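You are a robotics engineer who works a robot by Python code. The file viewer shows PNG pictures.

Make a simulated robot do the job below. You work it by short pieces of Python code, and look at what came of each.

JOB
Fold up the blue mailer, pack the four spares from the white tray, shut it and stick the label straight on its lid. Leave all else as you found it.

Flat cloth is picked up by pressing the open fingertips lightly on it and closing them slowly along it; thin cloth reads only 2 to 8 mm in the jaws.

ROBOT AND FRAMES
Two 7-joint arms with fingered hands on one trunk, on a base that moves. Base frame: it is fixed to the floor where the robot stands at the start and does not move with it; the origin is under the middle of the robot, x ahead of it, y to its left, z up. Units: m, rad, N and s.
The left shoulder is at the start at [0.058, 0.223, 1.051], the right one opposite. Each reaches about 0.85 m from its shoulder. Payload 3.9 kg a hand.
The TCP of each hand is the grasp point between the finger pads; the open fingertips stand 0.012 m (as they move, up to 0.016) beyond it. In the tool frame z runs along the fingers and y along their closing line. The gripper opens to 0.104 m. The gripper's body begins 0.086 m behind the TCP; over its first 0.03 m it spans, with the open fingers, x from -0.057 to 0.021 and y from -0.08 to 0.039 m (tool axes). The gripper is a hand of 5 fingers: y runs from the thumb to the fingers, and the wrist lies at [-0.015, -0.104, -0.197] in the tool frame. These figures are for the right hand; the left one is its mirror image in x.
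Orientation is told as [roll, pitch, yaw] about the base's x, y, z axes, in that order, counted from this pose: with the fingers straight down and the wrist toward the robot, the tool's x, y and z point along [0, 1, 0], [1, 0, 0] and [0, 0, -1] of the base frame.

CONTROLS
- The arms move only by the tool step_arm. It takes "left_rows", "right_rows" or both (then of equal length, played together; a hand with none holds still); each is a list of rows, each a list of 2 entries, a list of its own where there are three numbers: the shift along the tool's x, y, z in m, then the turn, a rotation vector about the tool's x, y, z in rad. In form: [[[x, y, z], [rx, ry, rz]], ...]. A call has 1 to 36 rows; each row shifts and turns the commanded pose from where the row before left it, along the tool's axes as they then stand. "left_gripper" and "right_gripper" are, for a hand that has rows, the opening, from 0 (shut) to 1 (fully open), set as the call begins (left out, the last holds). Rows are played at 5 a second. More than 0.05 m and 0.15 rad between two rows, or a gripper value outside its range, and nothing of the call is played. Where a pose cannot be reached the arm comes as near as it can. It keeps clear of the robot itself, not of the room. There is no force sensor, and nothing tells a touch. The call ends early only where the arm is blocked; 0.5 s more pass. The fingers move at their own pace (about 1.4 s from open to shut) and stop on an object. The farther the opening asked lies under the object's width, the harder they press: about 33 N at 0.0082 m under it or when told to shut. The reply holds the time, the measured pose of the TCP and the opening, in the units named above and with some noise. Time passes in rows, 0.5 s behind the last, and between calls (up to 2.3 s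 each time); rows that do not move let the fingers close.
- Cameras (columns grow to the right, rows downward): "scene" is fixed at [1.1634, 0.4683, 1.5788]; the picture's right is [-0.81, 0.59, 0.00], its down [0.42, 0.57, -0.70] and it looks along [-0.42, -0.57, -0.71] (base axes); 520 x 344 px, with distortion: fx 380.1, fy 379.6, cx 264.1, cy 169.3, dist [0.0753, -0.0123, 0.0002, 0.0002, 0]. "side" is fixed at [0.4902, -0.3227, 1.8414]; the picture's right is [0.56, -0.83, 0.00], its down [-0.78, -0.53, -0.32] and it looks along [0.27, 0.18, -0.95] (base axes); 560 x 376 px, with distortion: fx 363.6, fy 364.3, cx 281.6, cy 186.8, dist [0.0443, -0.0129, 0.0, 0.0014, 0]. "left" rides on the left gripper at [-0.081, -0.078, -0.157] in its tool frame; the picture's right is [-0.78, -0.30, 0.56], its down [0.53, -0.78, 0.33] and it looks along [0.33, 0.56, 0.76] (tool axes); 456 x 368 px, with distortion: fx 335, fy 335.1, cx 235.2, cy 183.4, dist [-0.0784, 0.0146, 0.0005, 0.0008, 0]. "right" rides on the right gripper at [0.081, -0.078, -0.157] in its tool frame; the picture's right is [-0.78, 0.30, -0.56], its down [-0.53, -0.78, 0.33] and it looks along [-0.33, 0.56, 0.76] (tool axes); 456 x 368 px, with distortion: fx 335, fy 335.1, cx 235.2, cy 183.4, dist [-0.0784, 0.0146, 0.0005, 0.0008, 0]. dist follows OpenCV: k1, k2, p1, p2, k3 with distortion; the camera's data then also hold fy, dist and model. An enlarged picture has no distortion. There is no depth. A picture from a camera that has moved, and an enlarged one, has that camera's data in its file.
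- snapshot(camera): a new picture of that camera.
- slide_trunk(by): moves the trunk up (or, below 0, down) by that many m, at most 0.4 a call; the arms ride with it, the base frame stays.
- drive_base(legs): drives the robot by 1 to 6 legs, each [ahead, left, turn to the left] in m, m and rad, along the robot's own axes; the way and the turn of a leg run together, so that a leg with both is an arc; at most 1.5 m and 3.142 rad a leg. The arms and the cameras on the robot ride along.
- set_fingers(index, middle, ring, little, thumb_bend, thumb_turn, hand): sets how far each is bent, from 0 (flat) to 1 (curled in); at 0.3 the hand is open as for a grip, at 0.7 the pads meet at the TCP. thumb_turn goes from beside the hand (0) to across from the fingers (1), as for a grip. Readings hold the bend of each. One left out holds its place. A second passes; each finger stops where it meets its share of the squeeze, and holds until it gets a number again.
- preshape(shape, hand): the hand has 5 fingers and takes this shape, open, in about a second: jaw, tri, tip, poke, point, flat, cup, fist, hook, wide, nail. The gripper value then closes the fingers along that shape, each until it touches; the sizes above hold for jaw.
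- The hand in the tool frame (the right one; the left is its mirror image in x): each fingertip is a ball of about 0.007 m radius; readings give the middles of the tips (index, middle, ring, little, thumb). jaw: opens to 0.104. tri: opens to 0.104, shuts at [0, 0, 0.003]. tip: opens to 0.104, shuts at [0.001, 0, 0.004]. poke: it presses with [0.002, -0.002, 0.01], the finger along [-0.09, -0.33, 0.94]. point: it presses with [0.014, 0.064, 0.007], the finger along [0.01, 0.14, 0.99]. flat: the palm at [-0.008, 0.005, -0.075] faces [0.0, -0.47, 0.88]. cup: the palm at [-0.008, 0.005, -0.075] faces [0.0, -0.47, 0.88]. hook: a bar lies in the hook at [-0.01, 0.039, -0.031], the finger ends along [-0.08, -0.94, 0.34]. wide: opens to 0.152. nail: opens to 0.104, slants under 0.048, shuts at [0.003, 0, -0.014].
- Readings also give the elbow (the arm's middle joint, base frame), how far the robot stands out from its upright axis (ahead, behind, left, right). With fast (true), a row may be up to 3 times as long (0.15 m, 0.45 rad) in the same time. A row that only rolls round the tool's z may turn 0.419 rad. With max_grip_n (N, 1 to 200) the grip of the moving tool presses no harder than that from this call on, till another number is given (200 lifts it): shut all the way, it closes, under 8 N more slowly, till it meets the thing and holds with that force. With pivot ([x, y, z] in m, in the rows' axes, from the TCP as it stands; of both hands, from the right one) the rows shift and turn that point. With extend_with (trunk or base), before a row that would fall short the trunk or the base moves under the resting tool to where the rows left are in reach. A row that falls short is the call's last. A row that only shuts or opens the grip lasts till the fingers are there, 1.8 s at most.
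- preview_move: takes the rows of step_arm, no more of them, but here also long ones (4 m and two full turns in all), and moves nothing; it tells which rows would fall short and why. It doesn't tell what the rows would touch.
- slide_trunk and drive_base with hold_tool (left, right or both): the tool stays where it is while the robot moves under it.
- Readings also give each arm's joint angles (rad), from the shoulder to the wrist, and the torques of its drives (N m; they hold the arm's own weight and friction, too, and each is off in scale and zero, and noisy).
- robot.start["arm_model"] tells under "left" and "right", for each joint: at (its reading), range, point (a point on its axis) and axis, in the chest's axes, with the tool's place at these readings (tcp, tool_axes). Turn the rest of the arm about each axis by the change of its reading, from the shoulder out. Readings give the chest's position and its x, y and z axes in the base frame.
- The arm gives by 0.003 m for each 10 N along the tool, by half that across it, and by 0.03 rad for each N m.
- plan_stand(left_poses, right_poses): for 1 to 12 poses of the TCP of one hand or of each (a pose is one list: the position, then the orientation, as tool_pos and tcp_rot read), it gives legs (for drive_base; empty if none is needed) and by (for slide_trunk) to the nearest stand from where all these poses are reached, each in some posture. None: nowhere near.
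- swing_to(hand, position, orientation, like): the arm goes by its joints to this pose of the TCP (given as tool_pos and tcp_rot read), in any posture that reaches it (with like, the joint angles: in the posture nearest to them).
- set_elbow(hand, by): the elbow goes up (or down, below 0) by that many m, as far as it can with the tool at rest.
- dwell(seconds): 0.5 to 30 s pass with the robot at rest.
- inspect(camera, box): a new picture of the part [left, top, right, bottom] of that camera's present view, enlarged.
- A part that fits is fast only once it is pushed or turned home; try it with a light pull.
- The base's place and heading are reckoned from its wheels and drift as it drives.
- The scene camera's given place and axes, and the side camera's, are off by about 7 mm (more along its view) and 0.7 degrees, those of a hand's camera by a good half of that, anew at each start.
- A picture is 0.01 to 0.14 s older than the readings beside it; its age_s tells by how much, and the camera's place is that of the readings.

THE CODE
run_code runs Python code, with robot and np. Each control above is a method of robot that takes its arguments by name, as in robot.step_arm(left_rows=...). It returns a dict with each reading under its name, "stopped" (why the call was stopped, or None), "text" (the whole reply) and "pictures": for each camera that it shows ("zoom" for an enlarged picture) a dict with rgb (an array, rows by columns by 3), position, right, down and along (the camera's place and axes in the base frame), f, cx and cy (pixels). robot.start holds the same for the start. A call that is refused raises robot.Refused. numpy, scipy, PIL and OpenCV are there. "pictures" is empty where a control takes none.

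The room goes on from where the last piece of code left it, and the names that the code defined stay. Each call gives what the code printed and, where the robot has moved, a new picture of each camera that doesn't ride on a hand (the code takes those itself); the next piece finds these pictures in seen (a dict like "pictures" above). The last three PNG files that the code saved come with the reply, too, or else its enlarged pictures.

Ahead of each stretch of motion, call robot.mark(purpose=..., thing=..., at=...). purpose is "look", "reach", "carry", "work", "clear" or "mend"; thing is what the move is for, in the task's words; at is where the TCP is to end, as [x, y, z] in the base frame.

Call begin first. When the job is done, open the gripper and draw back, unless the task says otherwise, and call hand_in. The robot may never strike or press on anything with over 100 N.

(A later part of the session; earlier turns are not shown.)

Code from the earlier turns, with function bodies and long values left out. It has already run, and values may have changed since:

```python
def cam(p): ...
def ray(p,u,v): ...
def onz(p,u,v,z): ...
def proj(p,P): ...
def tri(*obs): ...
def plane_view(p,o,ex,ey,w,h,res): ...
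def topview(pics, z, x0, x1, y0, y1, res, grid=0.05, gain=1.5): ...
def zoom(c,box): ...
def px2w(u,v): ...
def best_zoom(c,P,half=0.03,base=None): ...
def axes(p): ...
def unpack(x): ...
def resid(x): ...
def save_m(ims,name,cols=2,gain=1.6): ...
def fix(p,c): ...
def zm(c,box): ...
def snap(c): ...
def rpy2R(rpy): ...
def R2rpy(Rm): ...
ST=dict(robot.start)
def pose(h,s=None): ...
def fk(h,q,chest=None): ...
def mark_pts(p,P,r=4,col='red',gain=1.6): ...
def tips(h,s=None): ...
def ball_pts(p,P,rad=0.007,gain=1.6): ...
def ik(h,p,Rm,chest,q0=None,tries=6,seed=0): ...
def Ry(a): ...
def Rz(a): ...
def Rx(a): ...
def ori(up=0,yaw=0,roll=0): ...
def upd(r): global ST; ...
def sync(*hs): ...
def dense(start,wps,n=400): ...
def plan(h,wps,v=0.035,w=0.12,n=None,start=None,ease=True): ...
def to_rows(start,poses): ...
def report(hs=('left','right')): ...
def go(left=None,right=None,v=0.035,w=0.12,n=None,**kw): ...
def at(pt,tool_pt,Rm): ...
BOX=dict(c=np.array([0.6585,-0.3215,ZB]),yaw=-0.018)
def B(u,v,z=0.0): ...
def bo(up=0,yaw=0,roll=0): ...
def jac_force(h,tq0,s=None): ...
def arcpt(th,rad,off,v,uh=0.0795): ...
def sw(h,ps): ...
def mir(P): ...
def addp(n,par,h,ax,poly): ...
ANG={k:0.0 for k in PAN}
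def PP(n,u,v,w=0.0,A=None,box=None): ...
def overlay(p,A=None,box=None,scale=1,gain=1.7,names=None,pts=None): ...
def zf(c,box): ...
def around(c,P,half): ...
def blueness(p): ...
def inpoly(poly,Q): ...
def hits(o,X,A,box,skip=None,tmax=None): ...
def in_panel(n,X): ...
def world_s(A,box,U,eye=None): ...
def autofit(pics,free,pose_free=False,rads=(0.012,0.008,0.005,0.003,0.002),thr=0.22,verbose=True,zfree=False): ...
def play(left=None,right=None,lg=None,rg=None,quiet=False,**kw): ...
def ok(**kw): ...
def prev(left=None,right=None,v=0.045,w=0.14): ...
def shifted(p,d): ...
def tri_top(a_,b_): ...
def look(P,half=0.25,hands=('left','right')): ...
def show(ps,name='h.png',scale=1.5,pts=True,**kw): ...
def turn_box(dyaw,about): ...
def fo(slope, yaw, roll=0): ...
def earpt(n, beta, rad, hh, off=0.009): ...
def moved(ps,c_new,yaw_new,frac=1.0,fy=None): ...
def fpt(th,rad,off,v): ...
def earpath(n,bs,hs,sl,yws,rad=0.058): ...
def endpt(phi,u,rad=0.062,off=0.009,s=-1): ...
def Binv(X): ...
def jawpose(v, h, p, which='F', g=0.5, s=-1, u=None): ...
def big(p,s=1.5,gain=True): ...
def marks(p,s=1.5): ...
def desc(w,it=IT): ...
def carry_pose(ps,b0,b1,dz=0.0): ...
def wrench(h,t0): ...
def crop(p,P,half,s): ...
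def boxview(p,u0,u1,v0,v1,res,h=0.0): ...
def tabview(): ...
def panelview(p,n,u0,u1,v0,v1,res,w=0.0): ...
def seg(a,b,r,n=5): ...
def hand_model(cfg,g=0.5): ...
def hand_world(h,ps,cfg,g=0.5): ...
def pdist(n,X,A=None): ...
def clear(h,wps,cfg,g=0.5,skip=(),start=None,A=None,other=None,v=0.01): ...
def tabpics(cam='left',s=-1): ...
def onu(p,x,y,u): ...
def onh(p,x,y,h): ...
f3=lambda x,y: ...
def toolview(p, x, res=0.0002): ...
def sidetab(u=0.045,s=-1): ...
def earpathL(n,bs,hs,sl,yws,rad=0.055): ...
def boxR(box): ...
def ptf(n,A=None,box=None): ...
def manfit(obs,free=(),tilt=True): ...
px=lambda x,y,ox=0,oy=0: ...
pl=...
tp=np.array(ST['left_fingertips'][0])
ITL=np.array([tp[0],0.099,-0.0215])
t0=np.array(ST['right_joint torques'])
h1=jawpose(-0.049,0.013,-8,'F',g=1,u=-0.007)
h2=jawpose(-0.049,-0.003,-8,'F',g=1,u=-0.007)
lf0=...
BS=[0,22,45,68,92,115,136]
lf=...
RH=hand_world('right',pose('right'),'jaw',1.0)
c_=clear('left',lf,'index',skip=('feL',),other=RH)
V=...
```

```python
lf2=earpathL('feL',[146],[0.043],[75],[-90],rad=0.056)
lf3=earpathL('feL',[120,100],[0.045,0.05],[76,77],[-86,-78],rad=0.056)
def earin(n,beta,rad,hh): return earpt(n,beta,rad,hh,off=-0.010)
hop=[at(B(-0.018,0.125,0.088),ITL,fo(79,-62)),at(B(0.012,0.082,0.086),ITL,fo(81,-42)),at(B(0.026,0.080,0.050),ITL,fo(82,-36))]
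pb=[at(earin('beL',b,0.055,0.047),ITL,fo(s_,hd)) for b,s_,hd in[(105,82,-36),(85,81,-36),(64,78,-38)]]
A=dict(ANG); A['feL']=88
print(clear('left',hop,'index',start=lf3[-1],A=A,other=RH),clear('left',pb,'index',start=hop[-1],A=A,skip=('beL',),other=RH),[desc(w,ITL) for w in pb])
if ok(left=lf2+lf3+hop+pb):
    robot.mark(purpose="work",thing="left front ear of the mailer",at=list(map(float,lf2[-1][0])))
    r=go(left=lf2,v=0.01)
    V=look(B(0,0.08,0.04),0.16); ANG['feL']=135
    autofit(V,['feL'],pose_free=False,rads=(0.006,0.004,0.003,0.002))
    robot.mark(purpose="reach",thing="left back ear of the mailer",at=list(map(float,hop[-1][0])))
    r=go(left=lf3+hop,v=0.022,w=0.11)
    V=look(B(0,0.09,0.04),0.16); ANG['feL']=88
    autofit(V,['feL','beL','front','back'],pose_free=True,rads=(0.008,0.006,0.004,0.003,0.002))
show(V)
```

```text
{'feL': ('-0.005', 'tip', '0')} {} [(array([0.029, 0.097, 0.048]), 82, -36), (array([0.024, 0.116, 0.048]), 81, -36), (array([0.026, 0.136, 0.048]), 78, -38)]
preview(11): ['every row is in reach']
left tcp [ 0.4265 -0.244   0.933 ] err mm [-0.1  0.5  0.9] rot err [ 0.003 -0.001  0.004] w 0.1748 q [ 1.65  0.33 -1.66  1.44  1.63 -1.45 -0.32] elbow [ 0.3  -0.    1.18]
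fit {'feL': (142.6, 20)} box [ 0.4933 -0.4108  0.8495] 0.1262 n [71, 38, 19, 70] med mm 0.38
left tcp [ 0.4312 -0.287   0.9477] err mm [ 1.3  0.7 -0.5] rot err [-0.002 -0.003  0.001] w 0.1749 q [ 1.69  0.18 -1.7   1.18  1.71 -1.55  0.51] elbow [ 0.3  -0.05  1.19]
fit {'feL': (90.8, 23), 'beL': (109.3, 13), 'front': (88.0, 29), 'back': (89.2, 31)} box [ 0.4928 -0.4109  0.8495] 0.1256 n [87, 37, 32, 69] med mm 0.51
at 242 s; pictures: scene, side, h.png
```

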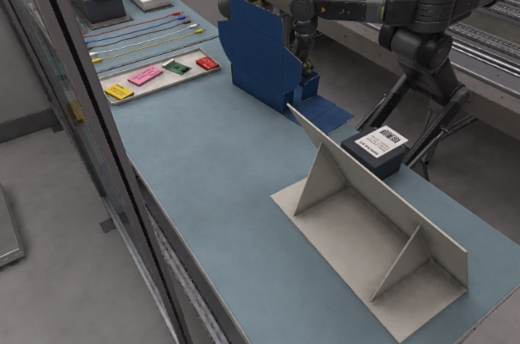

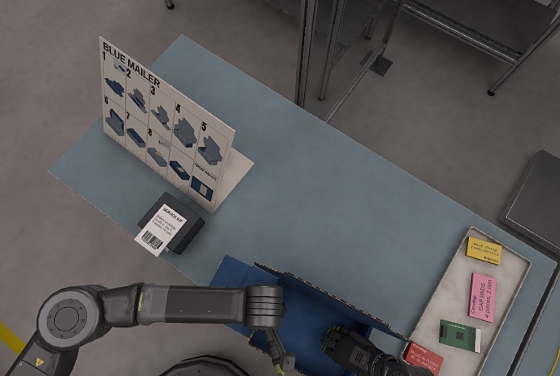

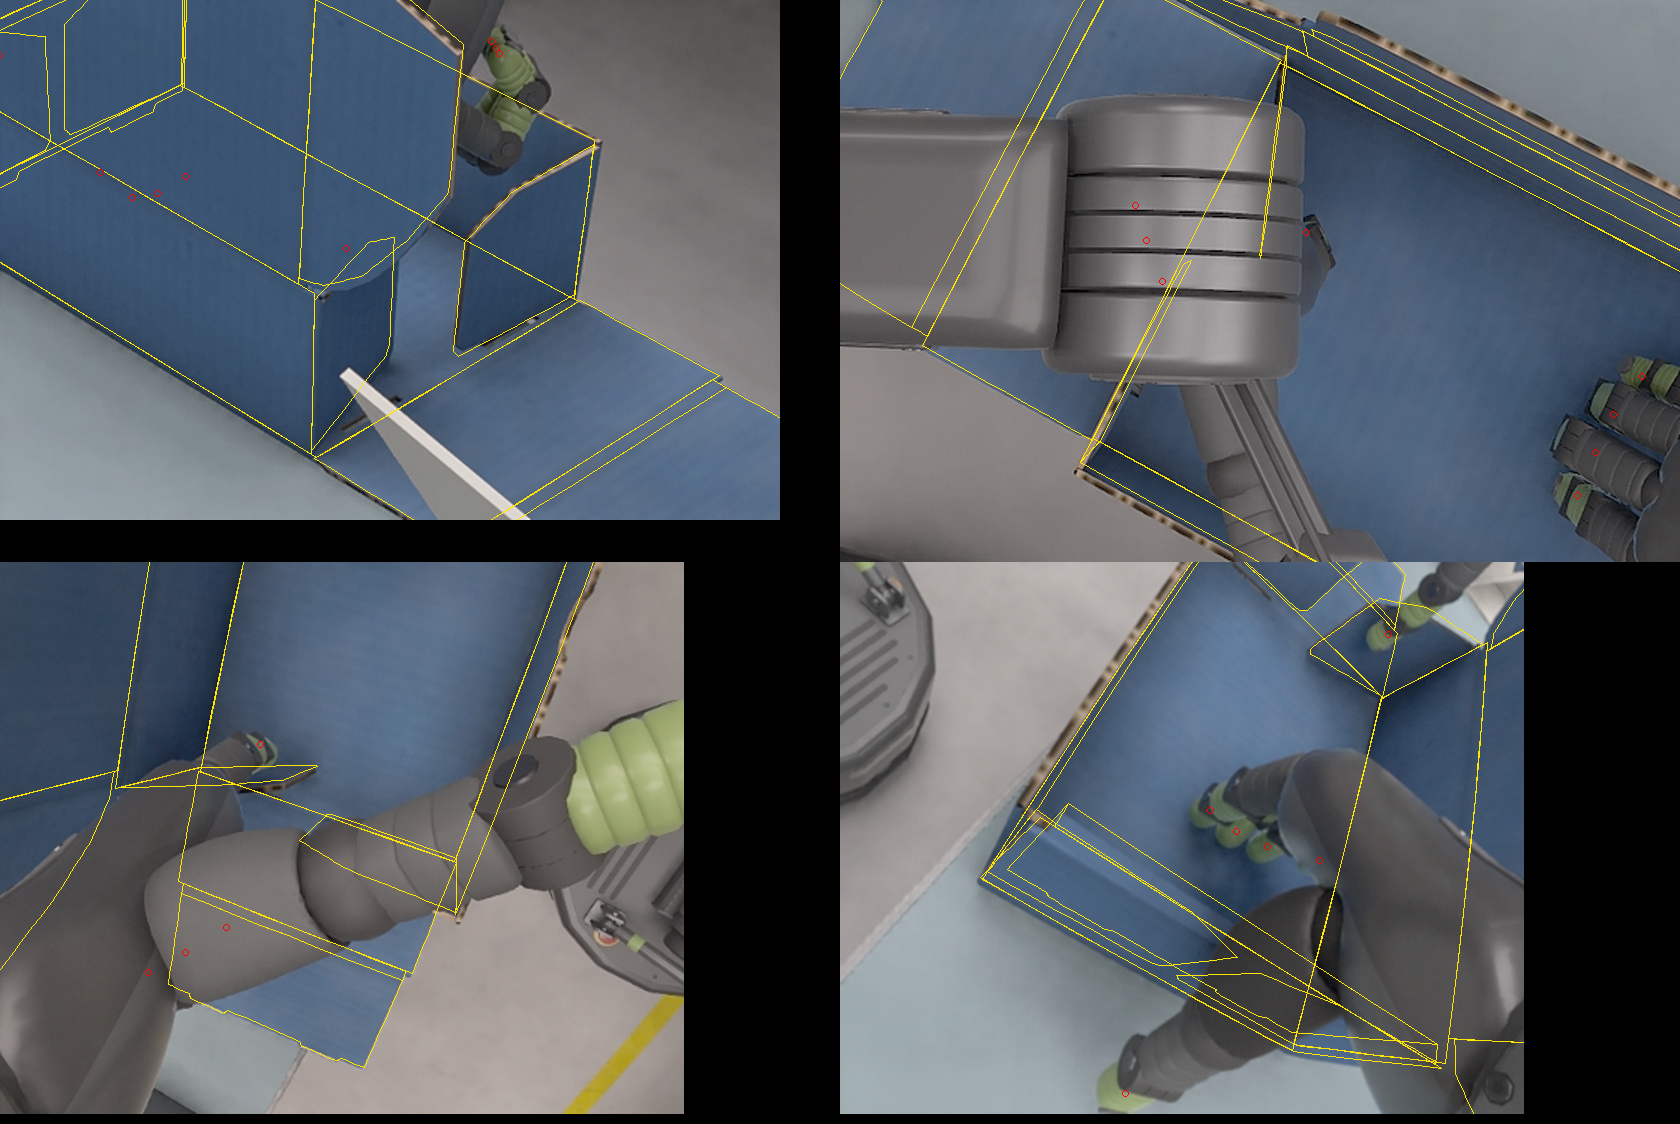

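```python
pb=[at(earin('beL',b,0.055,0.047),ITL,fo(s_,hd)) for b,s_,hd in[(105,82,-36),(85,81,-36),(68,79,-38),(55,77,-40)]]
pr=[at(earin('beL',b,0.055,hh),ITL,fo(s_,hd)) for b,hh,s_,hd in[(78,0.048,80,-38),(102,0.052,79,-38)]]+[at(B(0.024,0.098,0.092),ITL,fo(72,-38))]
go_f=[at(B(-0.05,0.15,0.098),ITL,fo(50,-36)),at(B(-0.112,0.195,0.05),ITL,fo(32,-33)),at(B(-0.112,0.205,-0.005),ITL,fo(26,-32)),at(B(-0.100,0.200,-0.026),ITL,fo(25,-32))]
A=dict(ANG); A['beL']=96
print(clear('left',pb,'index',A=A,skip=('beL',),other=RH),clear('left',go_f,'index',start=pr[-1],A=A,other=RH),[round(sw('left',w),3) for w in go_f])
if ok(left=pb+pr+go_f):
    robot.mark(purpose="work",thing="left back ear of the mailer",at=list(map(float,pb[-1][0])))
    r=go(left=pb,v=0.014)
    V=look(B(0,0.10,0.04),0.16); ANG['beL']=62
    autofit(V,['beL'],pose_free=False,rads=(0.01,0.006,0.004,0.003,0.002))
    robot.mark(purpose="reach",thing="left end flap of the mailer",at=list(map(float,go_f[0][0])))
    r=go(left=pr+go_f[:1],v=0.025,w=0.11)
    V=look(B(0,0.10,0.04),0.16); ANG['beL']=96
    autofit(V,['feL','beL','front','back'],pose_free=True,rads=(0.008,0.006,0.004,0.003,0.002))
show(V)
```

```text
{} {} [np.float64(0.315), np.float64(0.222), np.float64(0.264), np.float64(0.29)]
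preview(13): ['left hand would fall short: row 10 (row 10: joint 4 at its end (1 is at the shoulder); short by 0.032 m and 0.087 rad; another posture of the arm reaches the last pose; with extend_with the robot looks for a place from which the rows are in reach)']
at 242 s; pictures: scene, side, h.png
```

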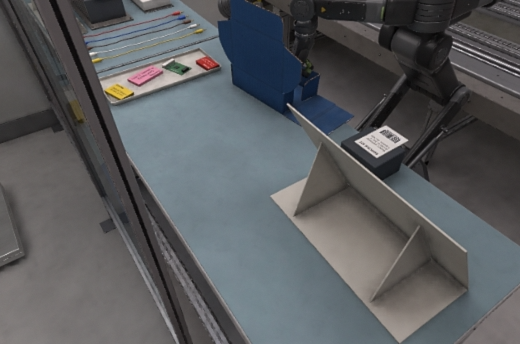

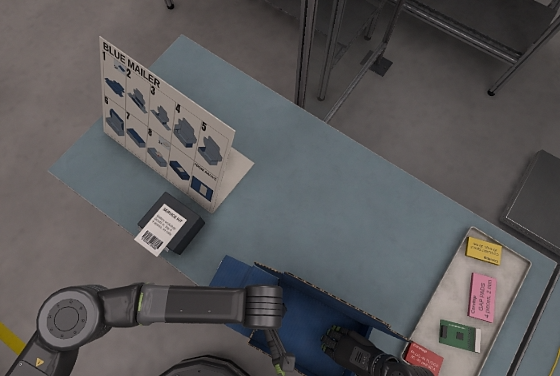

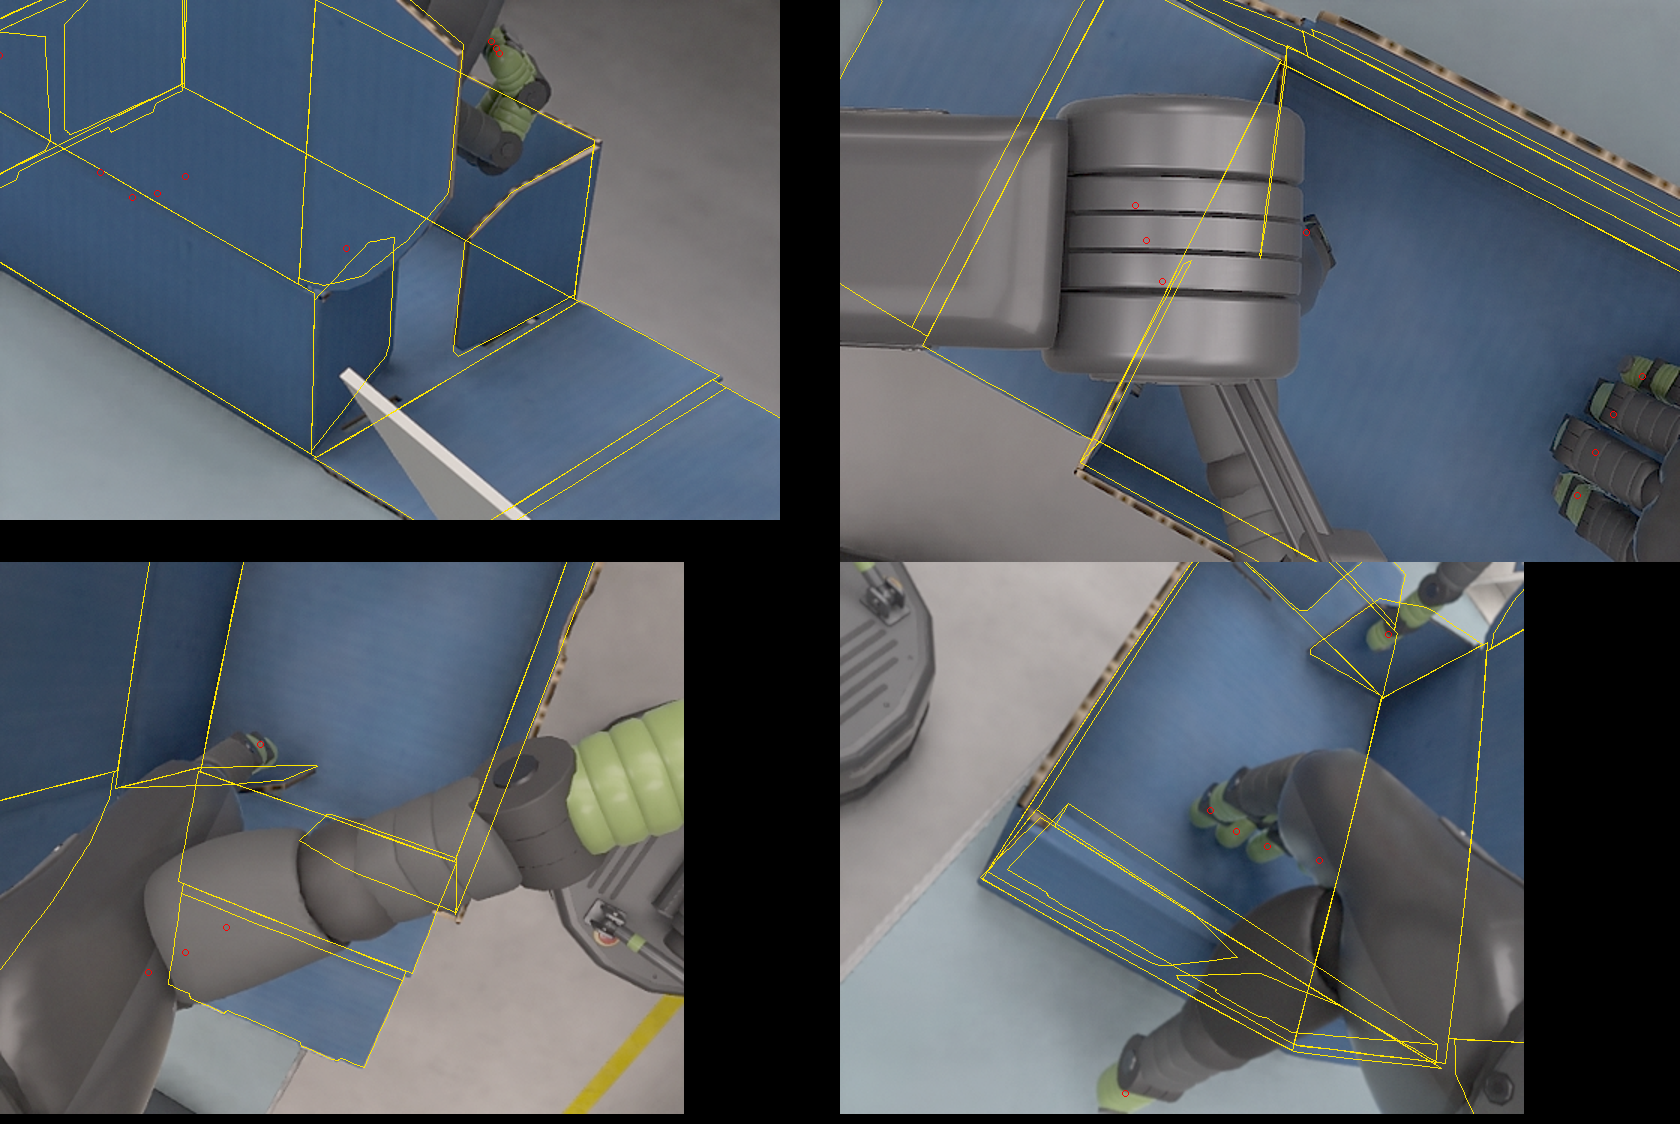

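```python
go_f=[at(B(-0.035,0.15,0.098),ITL,fo(48,-54)),at(B(-0.105,0.19,0.055),ITL,fo(29,-62)),at(B(-0.122,0.195,0.0),ITL,fo(22,-50)),at(B(-0.104,0.200,-0.026),ITL,fo(22,-37))]
print(clear('left',go_f,'index',start=pr[-1],A=A,other=RH),[round(sw('left',w),3) for w in go_f])
if ok(left=pb+pr+go_f):
    robot.mark(purpose="work",thing="left back ear of the mailer",at=list(map(float,pb[-1][0])))
    r=go(left=pb,v=0.014)
    V=look(B(0,0.10,0.04),0.16); ANG['beL']=62
    autofit(V,['beL'],pose_free=False,rads=(0.01,0.006,0.004,0.003,0.002))
    robot.mark(purpose="reach",thing="left end flap of the mailer",at=list(map(float,go_f[0][0])))
    r=go(left=pr+go_f[:1],v=0.025,w=0.11)
    V=look(B(0,0.10,0.04),0.16); ANG['beL']=96
    autofit(V,['feL','beL','front','back'],pose_free=True,rads=(0.008,0.006,0.004,0.003,0.002))
    show(V)
```

```text
{} [np.float64(0.351), np.float64(0.297), np.float64(0.293), np.float64(0.3)]
preview(15): ['every row is in reach']
left tcp [ 0.4242 -0.2134  0.9378] err mm [ 0.1  2.9 -0.2] rot err [-0.007 -0.002  0.005] w 0.1749 q [ 1.69  0.44 -1.7   1.45  1.65 -1.45  0.46] elbow [0.28 0.03 1.19]
fit {'beL': (52.4, 19)} box [ 0.4928 -0.4109  0.8495] 0.1256 n [74, 23, 34, 51] med mm 0.38
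left tcp [ 0.3662 -0.192   0.9385] err mm [-2.2  2.7  0.3] rot err [ 0.    -0.004  0.009] w 0.1749 q [ 1.65  0.89 -1.67  2.11  1.31 -1.02  0.5 ] elbow [0.21 0.16 1.17]
fit {'feL': (88.5, 19), 'beL': (96.7, 4), 'front': (86.6, 27), 'back': (89.8, 28)} box [ 0.4939 -0.412   0.8495] 0.1288 n [92, 35, 39, 60] med mm 0.49
at 247 s; pictures: scene, side, h.png
```

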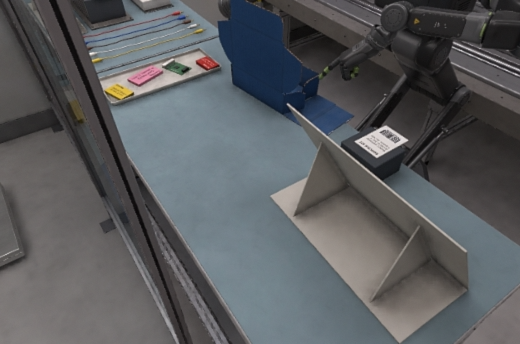

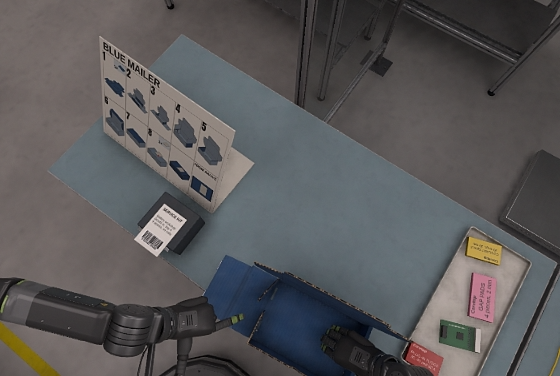

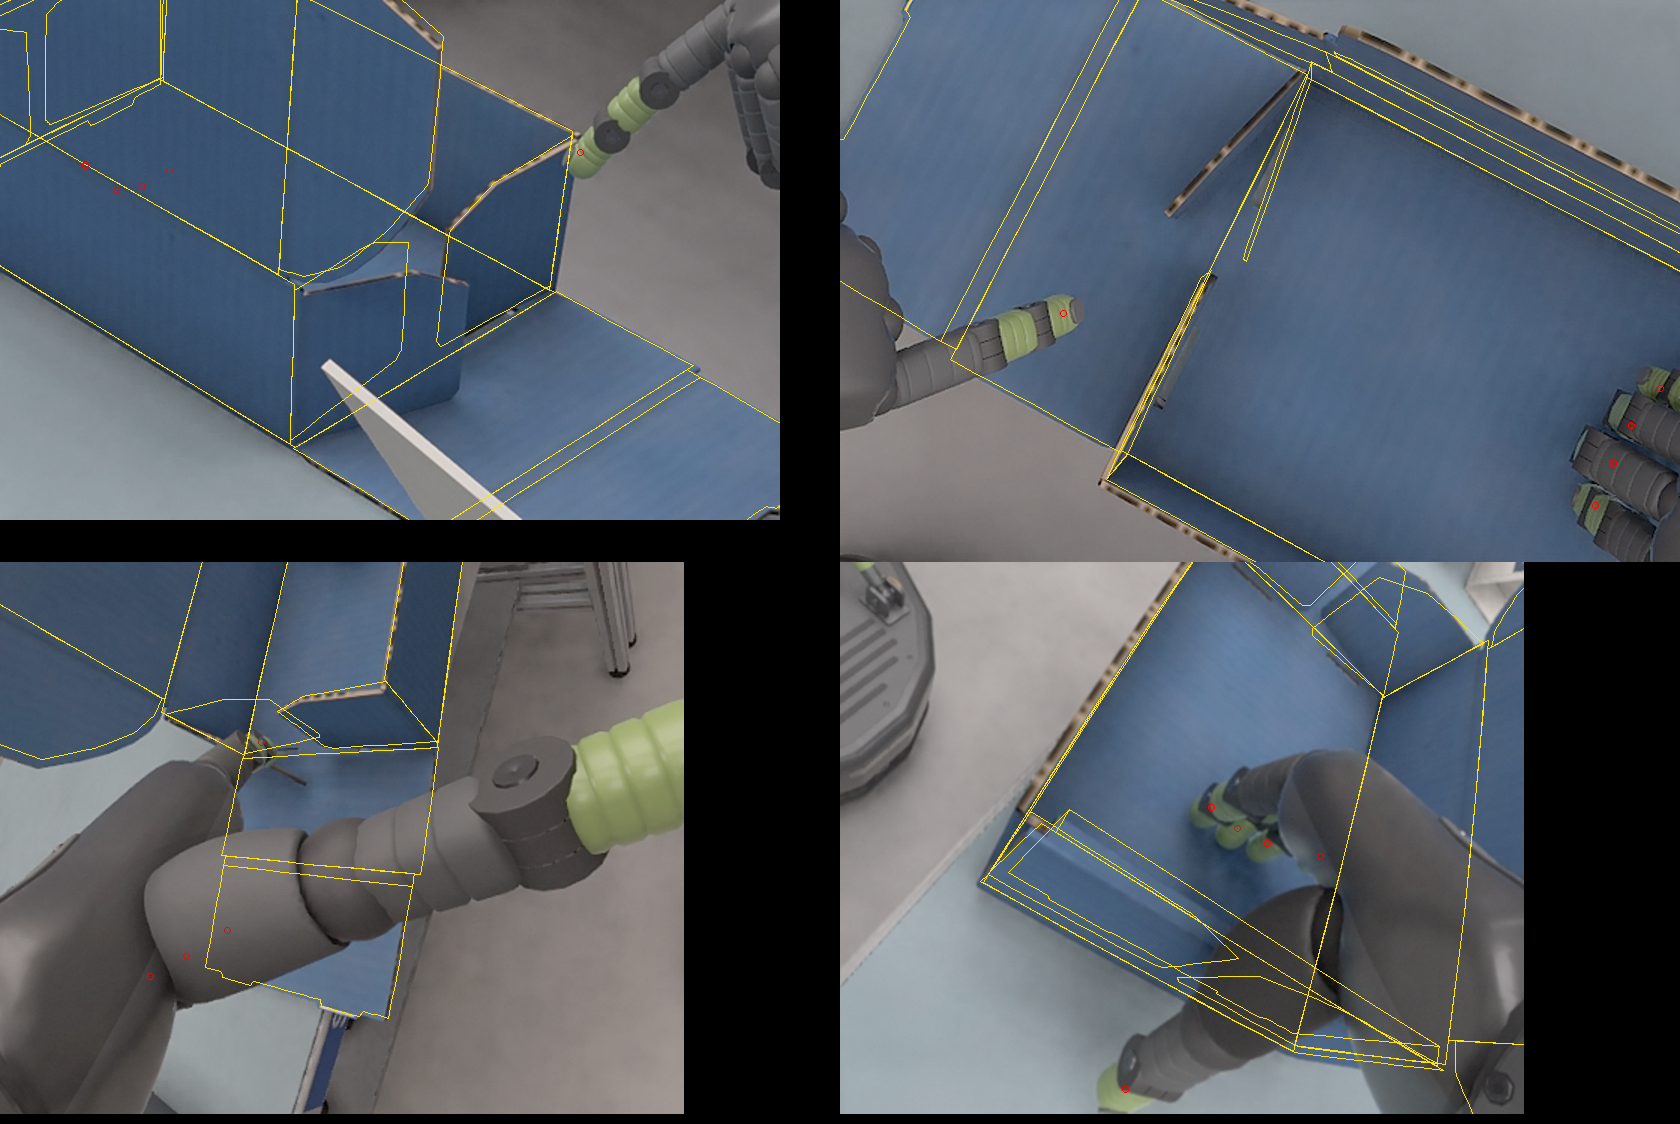

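```python
ANG['beL']=73
pre=[at(B(0.012,0.168,0.068),ITL,fo(56,-54))]
lb=earpathL('beL',[60,80,100,120,136],[0.047,0.048,0.05,0.05,0.05],[61,67,72,72,72],[-54,-45,-36,-31,-30])
print(clear('left',pre+lb[:1],'index',other=RH),clear('left',lb,'index',start=lb[0],skip=('beL',),other=RH))
if ok(left=pre+lb):
    robot.mark(purpose="mend",thing="left back ear of the mailer",at=list(map(float,lb[-1][0])))
    r=go(left=pre+lb,v=0.02,w=0.09)
    V=look(B(0,0.10,0.04),0.16); ANG['beL']=132
    autofit(V,['beL','back'],pose_free=False,rads=(0.012,0.008,0.006,0.004,0.003,0.002))
    show(V)
```

```text
{'beL': ('0.0015', 'tip', '8')} {}
preview(8): ['every row is in reach']
left tcp [ 0.4272 -0.2838  0.9325] err mm [-0.1  2.6  0.3] rot err [ 0.002 -0.001 -0.003] w 0.1748 q [ 1.69  0.3  -1.73  1.42  1.6  -1.37  0.74] elbow [ 0.3  -0.01  1.19]
fit {'beL': (124.8, 10), 'back': (92.2, 26)} box [ 0.4939 -0.412   0.8495] 0.1288 n [84, 16, 40, 79] med mm 0.61
at 250 s; pictures: scene, side, h.png
```

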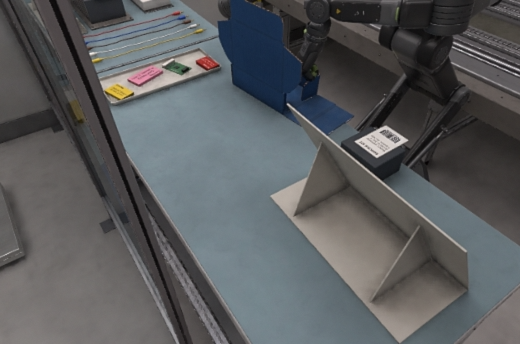

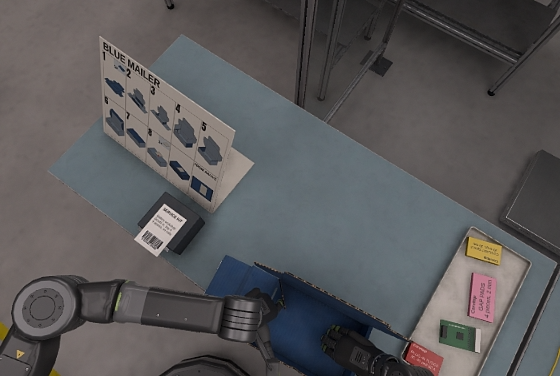

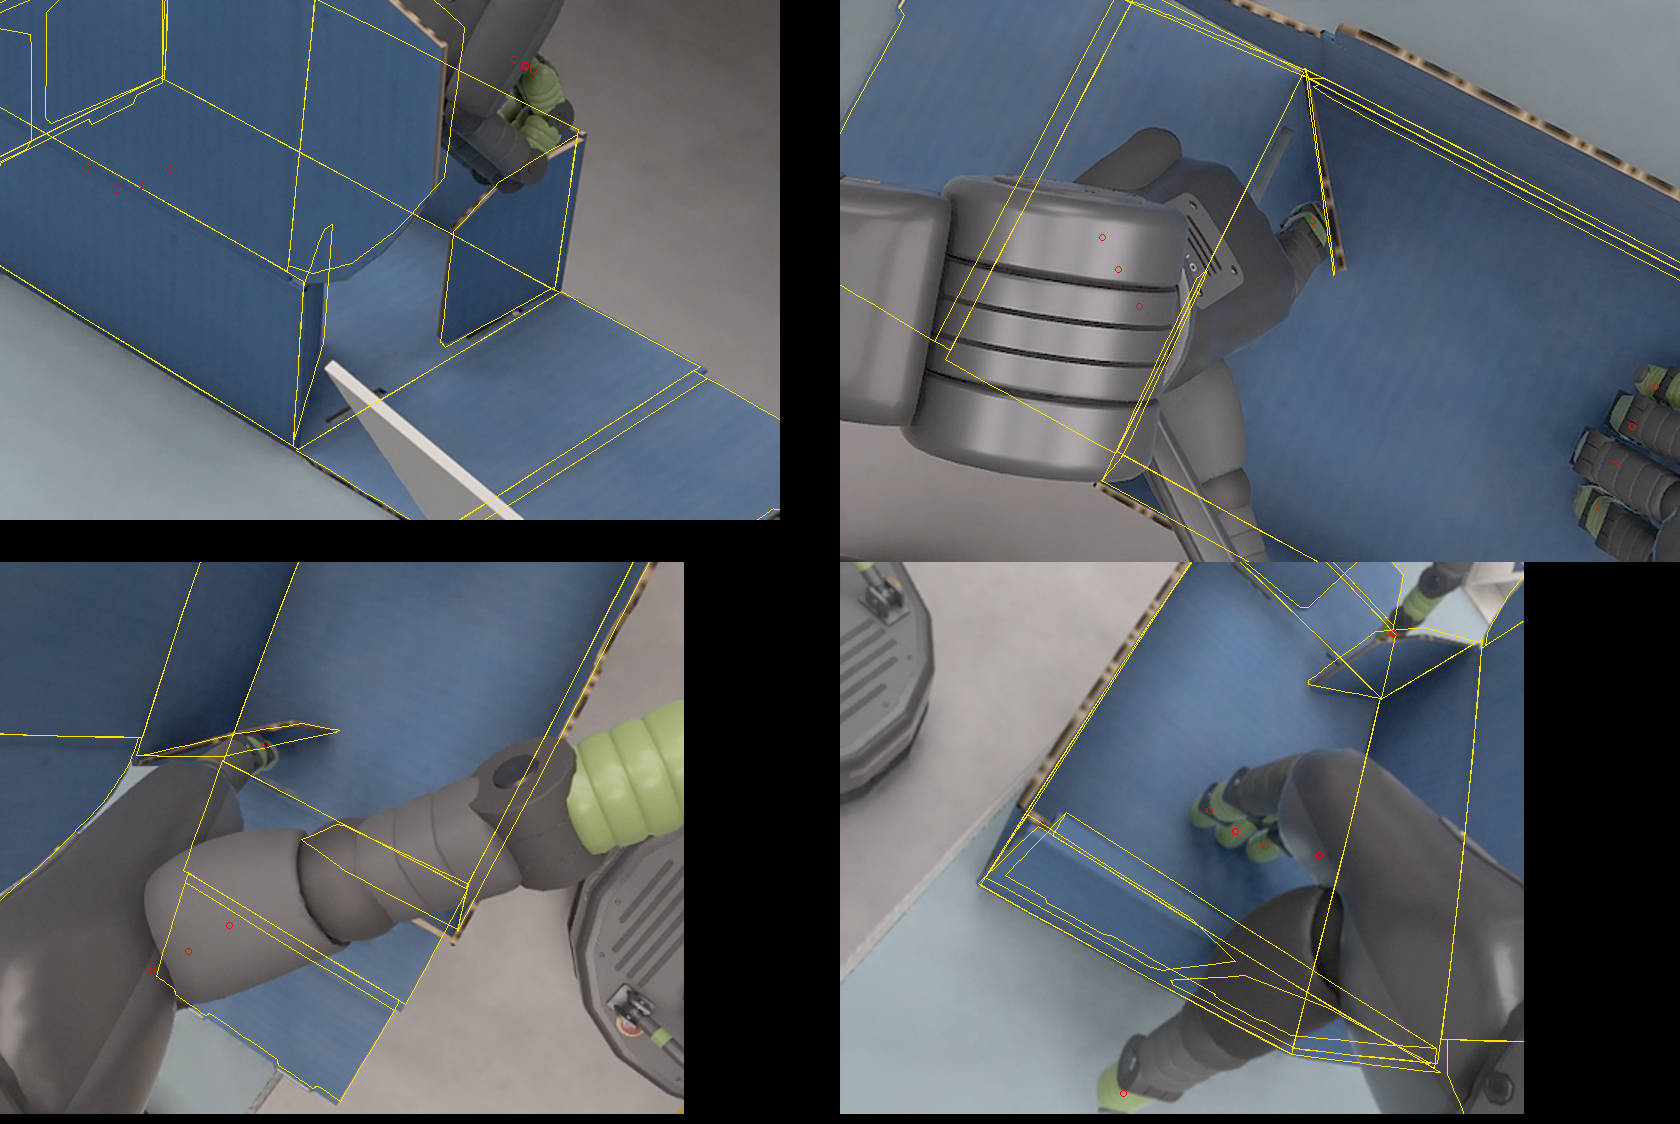

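```python
ANG['back']=88
l1=earpathL('beL',[141],[0.05],[72],[-30]); l2=earpathL('beL',[115,92,70],[0.05,0.05,0.052],[72,68,60],[-32,-40,-50])
r=go(left=l1,v=0.01)
robot.mark(purpose="clear",thing="left back ear of the mailer",at=list(map(float,l2[-1][0])))
r=go(left=l2,v=0.018,w=0.09)
V=look(B(0,0.10,0.04),0.16); ANG['beL']=88
autofit(V,['beL','back','lid'],pose_free=False,rads=(0.012,0.008,0.006,0.004,0.003,0.002))
show(V)
```

```text
left tcp [ 0.432  -0.2865  0.9343] err mm [-0.4  3.1  0.8] rot err [ 0.004 -0.    -0.001] w 0.1742 q [ 1.69  0.28 -1.73  1.39  1.6  -1.37  0.72] elbow [ 0.3  -0.02  1.19]
left tcp [ 0.431  -0.1925  0.915 ] err mm [-0.1  2.4 -0.1] rot err [-0.002 -0.006  0.006] w 0.1745 q [ 1.65  0.65 -1.73  1.71  1.47 -1.14  0.36] elbow [0.25 0.1  1.17]
fit {'beL': (87.4, 29), 'back': (93.5, 23), 'lid': (-3.7, 0)} box [ 0.4939 -0.412   0.8495] 0.1288 n [94, 30, 46, 58] med mm 0.7
at 253 s; pictures: scene, side, h.png
```

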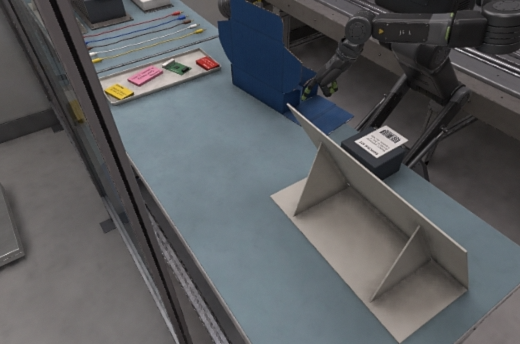

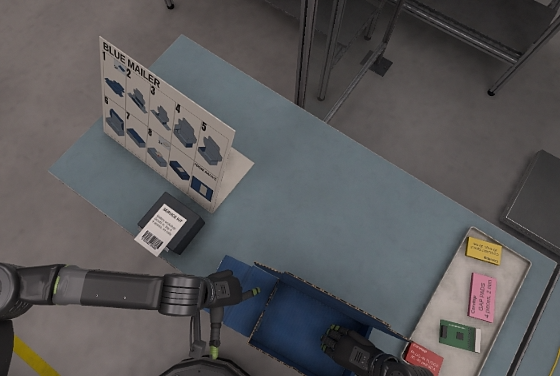

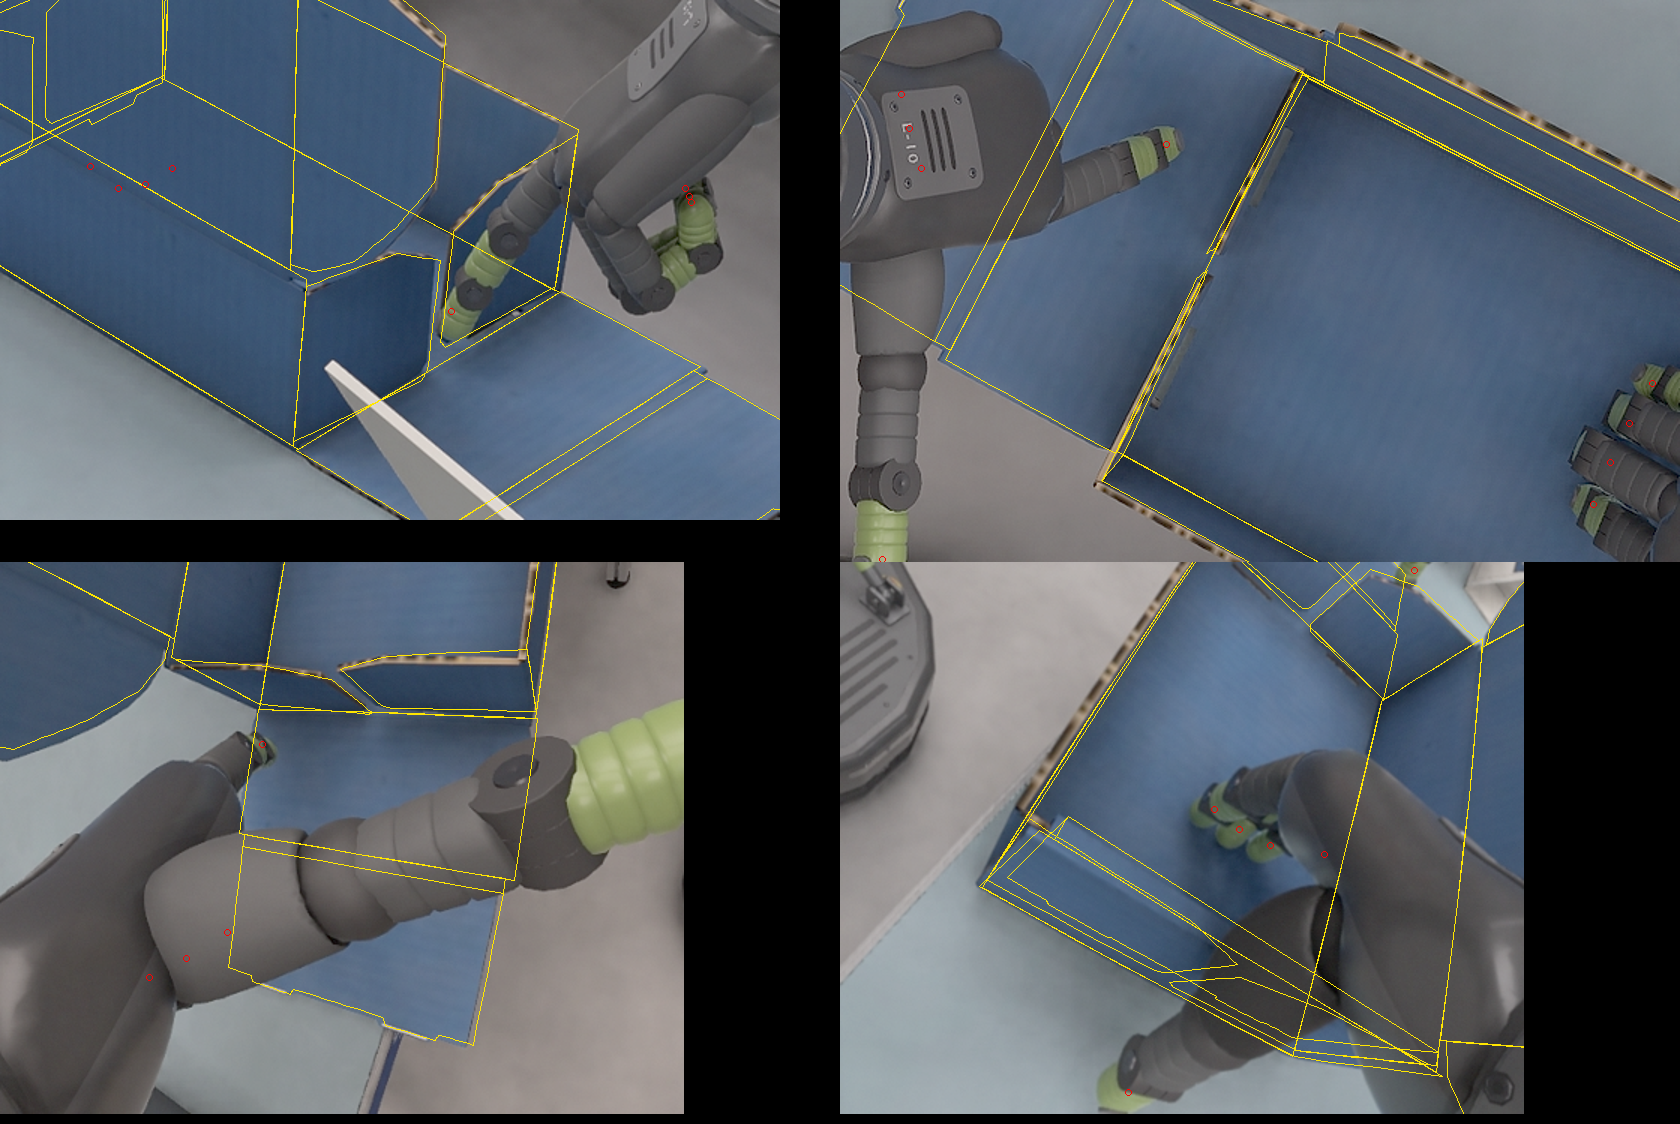

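```python
V=[around('scene',B(0.06,0.08,0.14),0.2),around('side',B(0.05,0.06,0.1),0.2),snap('left'),snap('right')]
ANG.update(back=90,lid=0,dL=2,dR=0,tuck=0)
autofit(V,['back','lid','dL','dR','tuck','front','beL','feL'],pose_free=True,rads=(0.008,0.006,0.004,0.003,0.002))
show(V)
for uv in [(0.158,0.112),(0.195,0.161),(0.222,0.178),(0.2795,0.178)]: print(uv,Binv(PP('dL',*uv)).round(4))
```

```text
fit {'back': (90.1, 45), 'lid': (0.1, 0), 'dL': (5.4, 18), 'dR': (2.6, 15), 'tuck': (4.4, 7), 'front': (86.9, 21), 'beL': (89.1, 29), 'feL': (90.0, 22)} box [ 0.4936 -0.4106  0.8495] 0.1318 n [144, 56, 53, 58] med mm 0.38
(0.158, 0.112) [0.0788 0.112  0.079 ]
(0.195, 0.161) [0.0741 0.1608 0.116 ]
(0.222, 0.178) [0.0724 0.1777 0.143 ]
(0.2795, 0.178) [0.0722 0.1777 0.2005]
at 253 s; pictures: h.png
```

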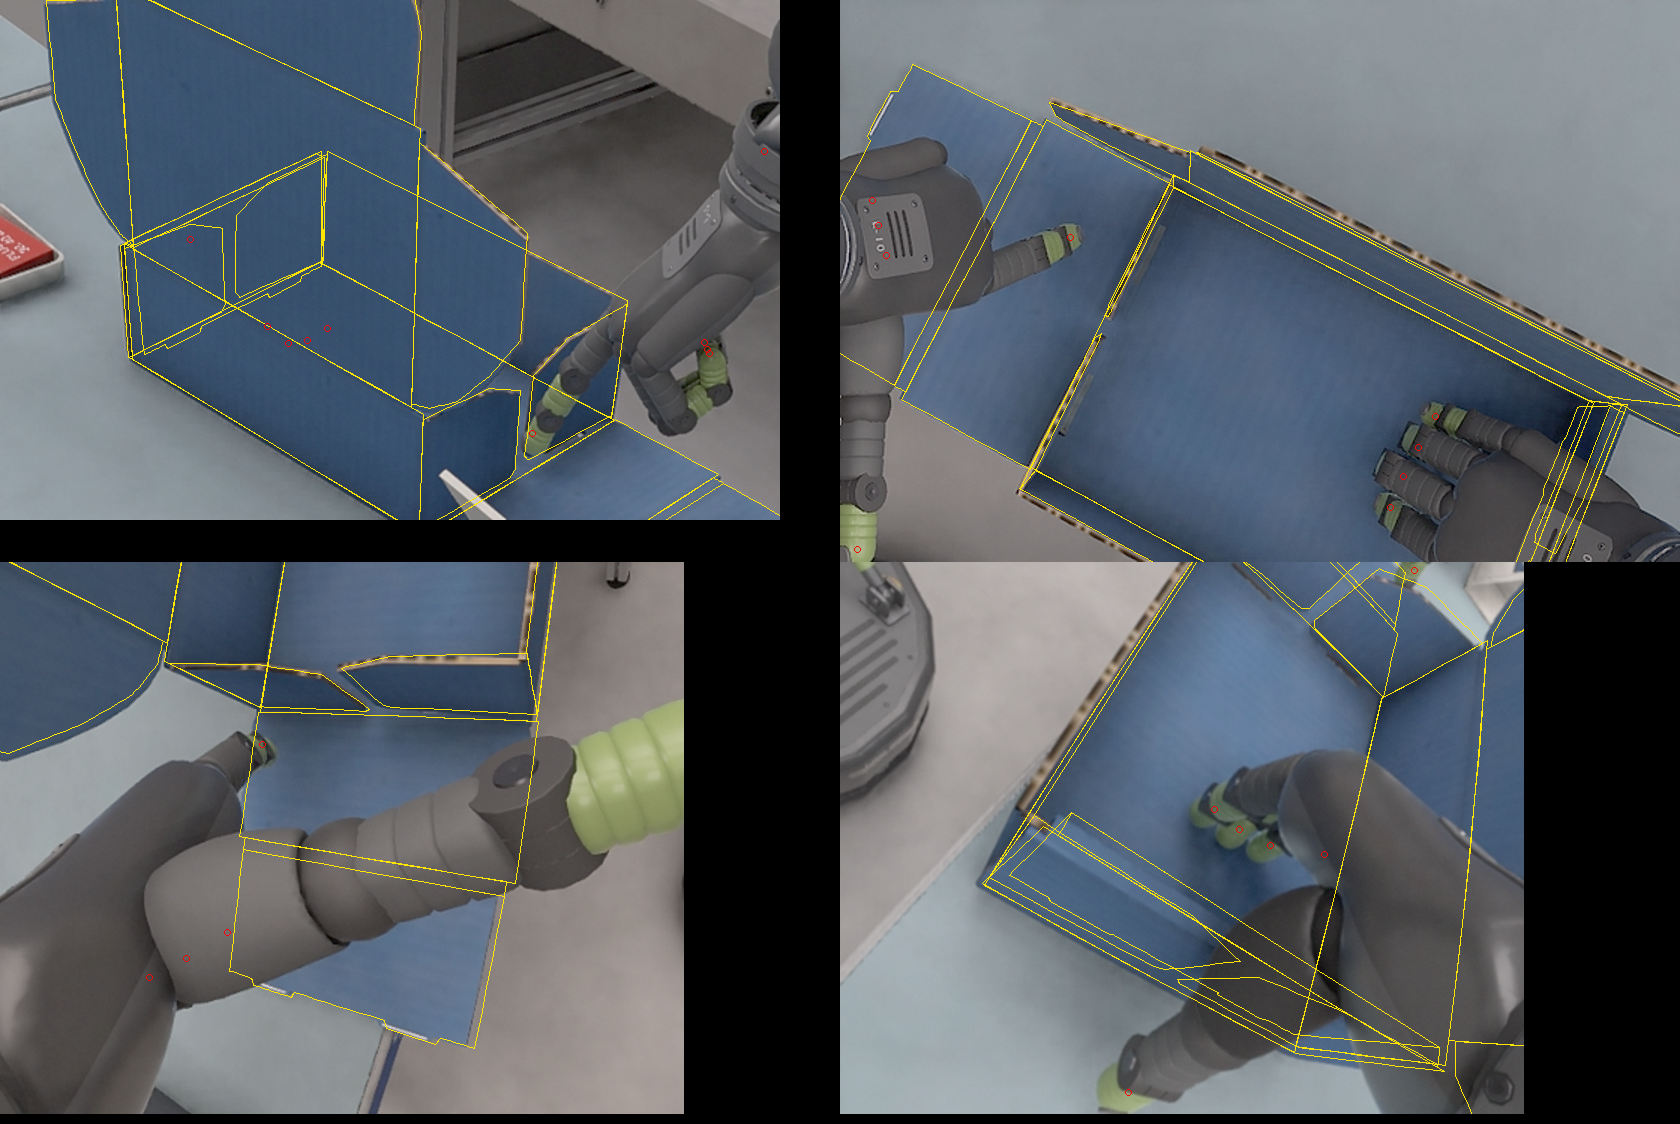

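```python
df=[at(B(0.035,0.165,0.10),ITL,fo(48,-48)),at(B(0.055,0.163,0.150),ITL,fo(36,-42))]
df2=[at(B(0.096,0.163,0.152),ITL,fo(36,-42))]
go_f=[at(B(0.03,0.175,0.135),ITL,fo(34,-52)),at(B(-0.105,0.19,0.058),ITL,fo(27,-63)),at(B(-0.122,0.195,0.0),ITL,fo(22,-50)),at(B(-0.104,0.200,-0.026),ITL,fo(22,-37))]
print(clear('left',df,'index',other=RH),clear('left',go_f,'index',start=df[-1],other=RH),[round(sw('left',w),3) for w in df+df2+go_f])
if ok(left=df+df2+go_f):
    robot.mark(purpose="work",thing="left dust flap of the mailer",at=list(map(float,df2[-1][0])))
    r=go(left=df+df2,v=0.022,w=0.1)
    robot.mark(purpose="reach",thing="left end flap of the mailer",at=list(map(float,go_f[-1][0])))
    if not r['bad']: r=go(left=go_f,v=0.032,w=0.11)
V=[around('scene',B(0.06,0.08,0.14),0.2),around('side',B(0.03,0.08,0.1),0.22),snap('left'),snap('right')]
ANG.update(back=89,lid=-4,dL=-2)
autofit(V,['back','lid','dL','dR','tuck','front'],pose_free=True,rads=(0.012,0.008,0.006,0.004,0.003,0.002))
show(V)
for uv in [(0.158,0.112),(0.195,0.161),(0.222,0.178),(0.2795,0.178)]: print(uv,Binv(PP('dL',*uv)).round(4))
print(B(-0.064,0.186))
```

```text
{} {} [np.float64(0.403), np.float64(0.379), np.float64(0.419), np.float64(0.375), np.float64(0.301), np.float64(0.293), np.float64(0.301)]
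preview(14): ['every row is in reach']
left tcp [ 0.4872 -0.1815  0.9727] err mm [1.1 2.3 1.2] rot err [ 0.002 -0.008 -0.   ] w 0.1746 q [ 1.66  0.84 -1.66  1.83  1.23 -0.85  0.55] elbow [0.21 0.14 1.17]
left tcp [ 0.2876 -0.185   0.7712] err mm [0.1 0.6 0.3] rot err [-0.001 -0.008  0.004] w 0.1746 q [ 0.5   1.04 -1.37  2.29 -0.32 -0.82  1.28] elbow [0.07 0.19 1.  ]
fit {'back': (86.4, 53), 'lid': (-4.4, 1), 'dL': (3.5, 32), 'dR': (1.8, 26), 'tuck': (6.0, 36), 'front': (86.7, 30)} box [ 0.4942 -0.41    0.8495] 0.1333 n [174, 127, 38, 56] med mm 0.45
(0.158, 0.112) [0.0842 0.112  0.0788]
(0.195, 0.161) [0.0865 0.1609 0.1159]
(0.222, 0.178) [0.0892 0.1779 0.1427]
(0.2795, 0.178) [0.0973 0.1779 0.1997]
[ 0.40605419 -0.23417608  0.8495    ]
at 259 s; pictures: scene, side, h.png
```

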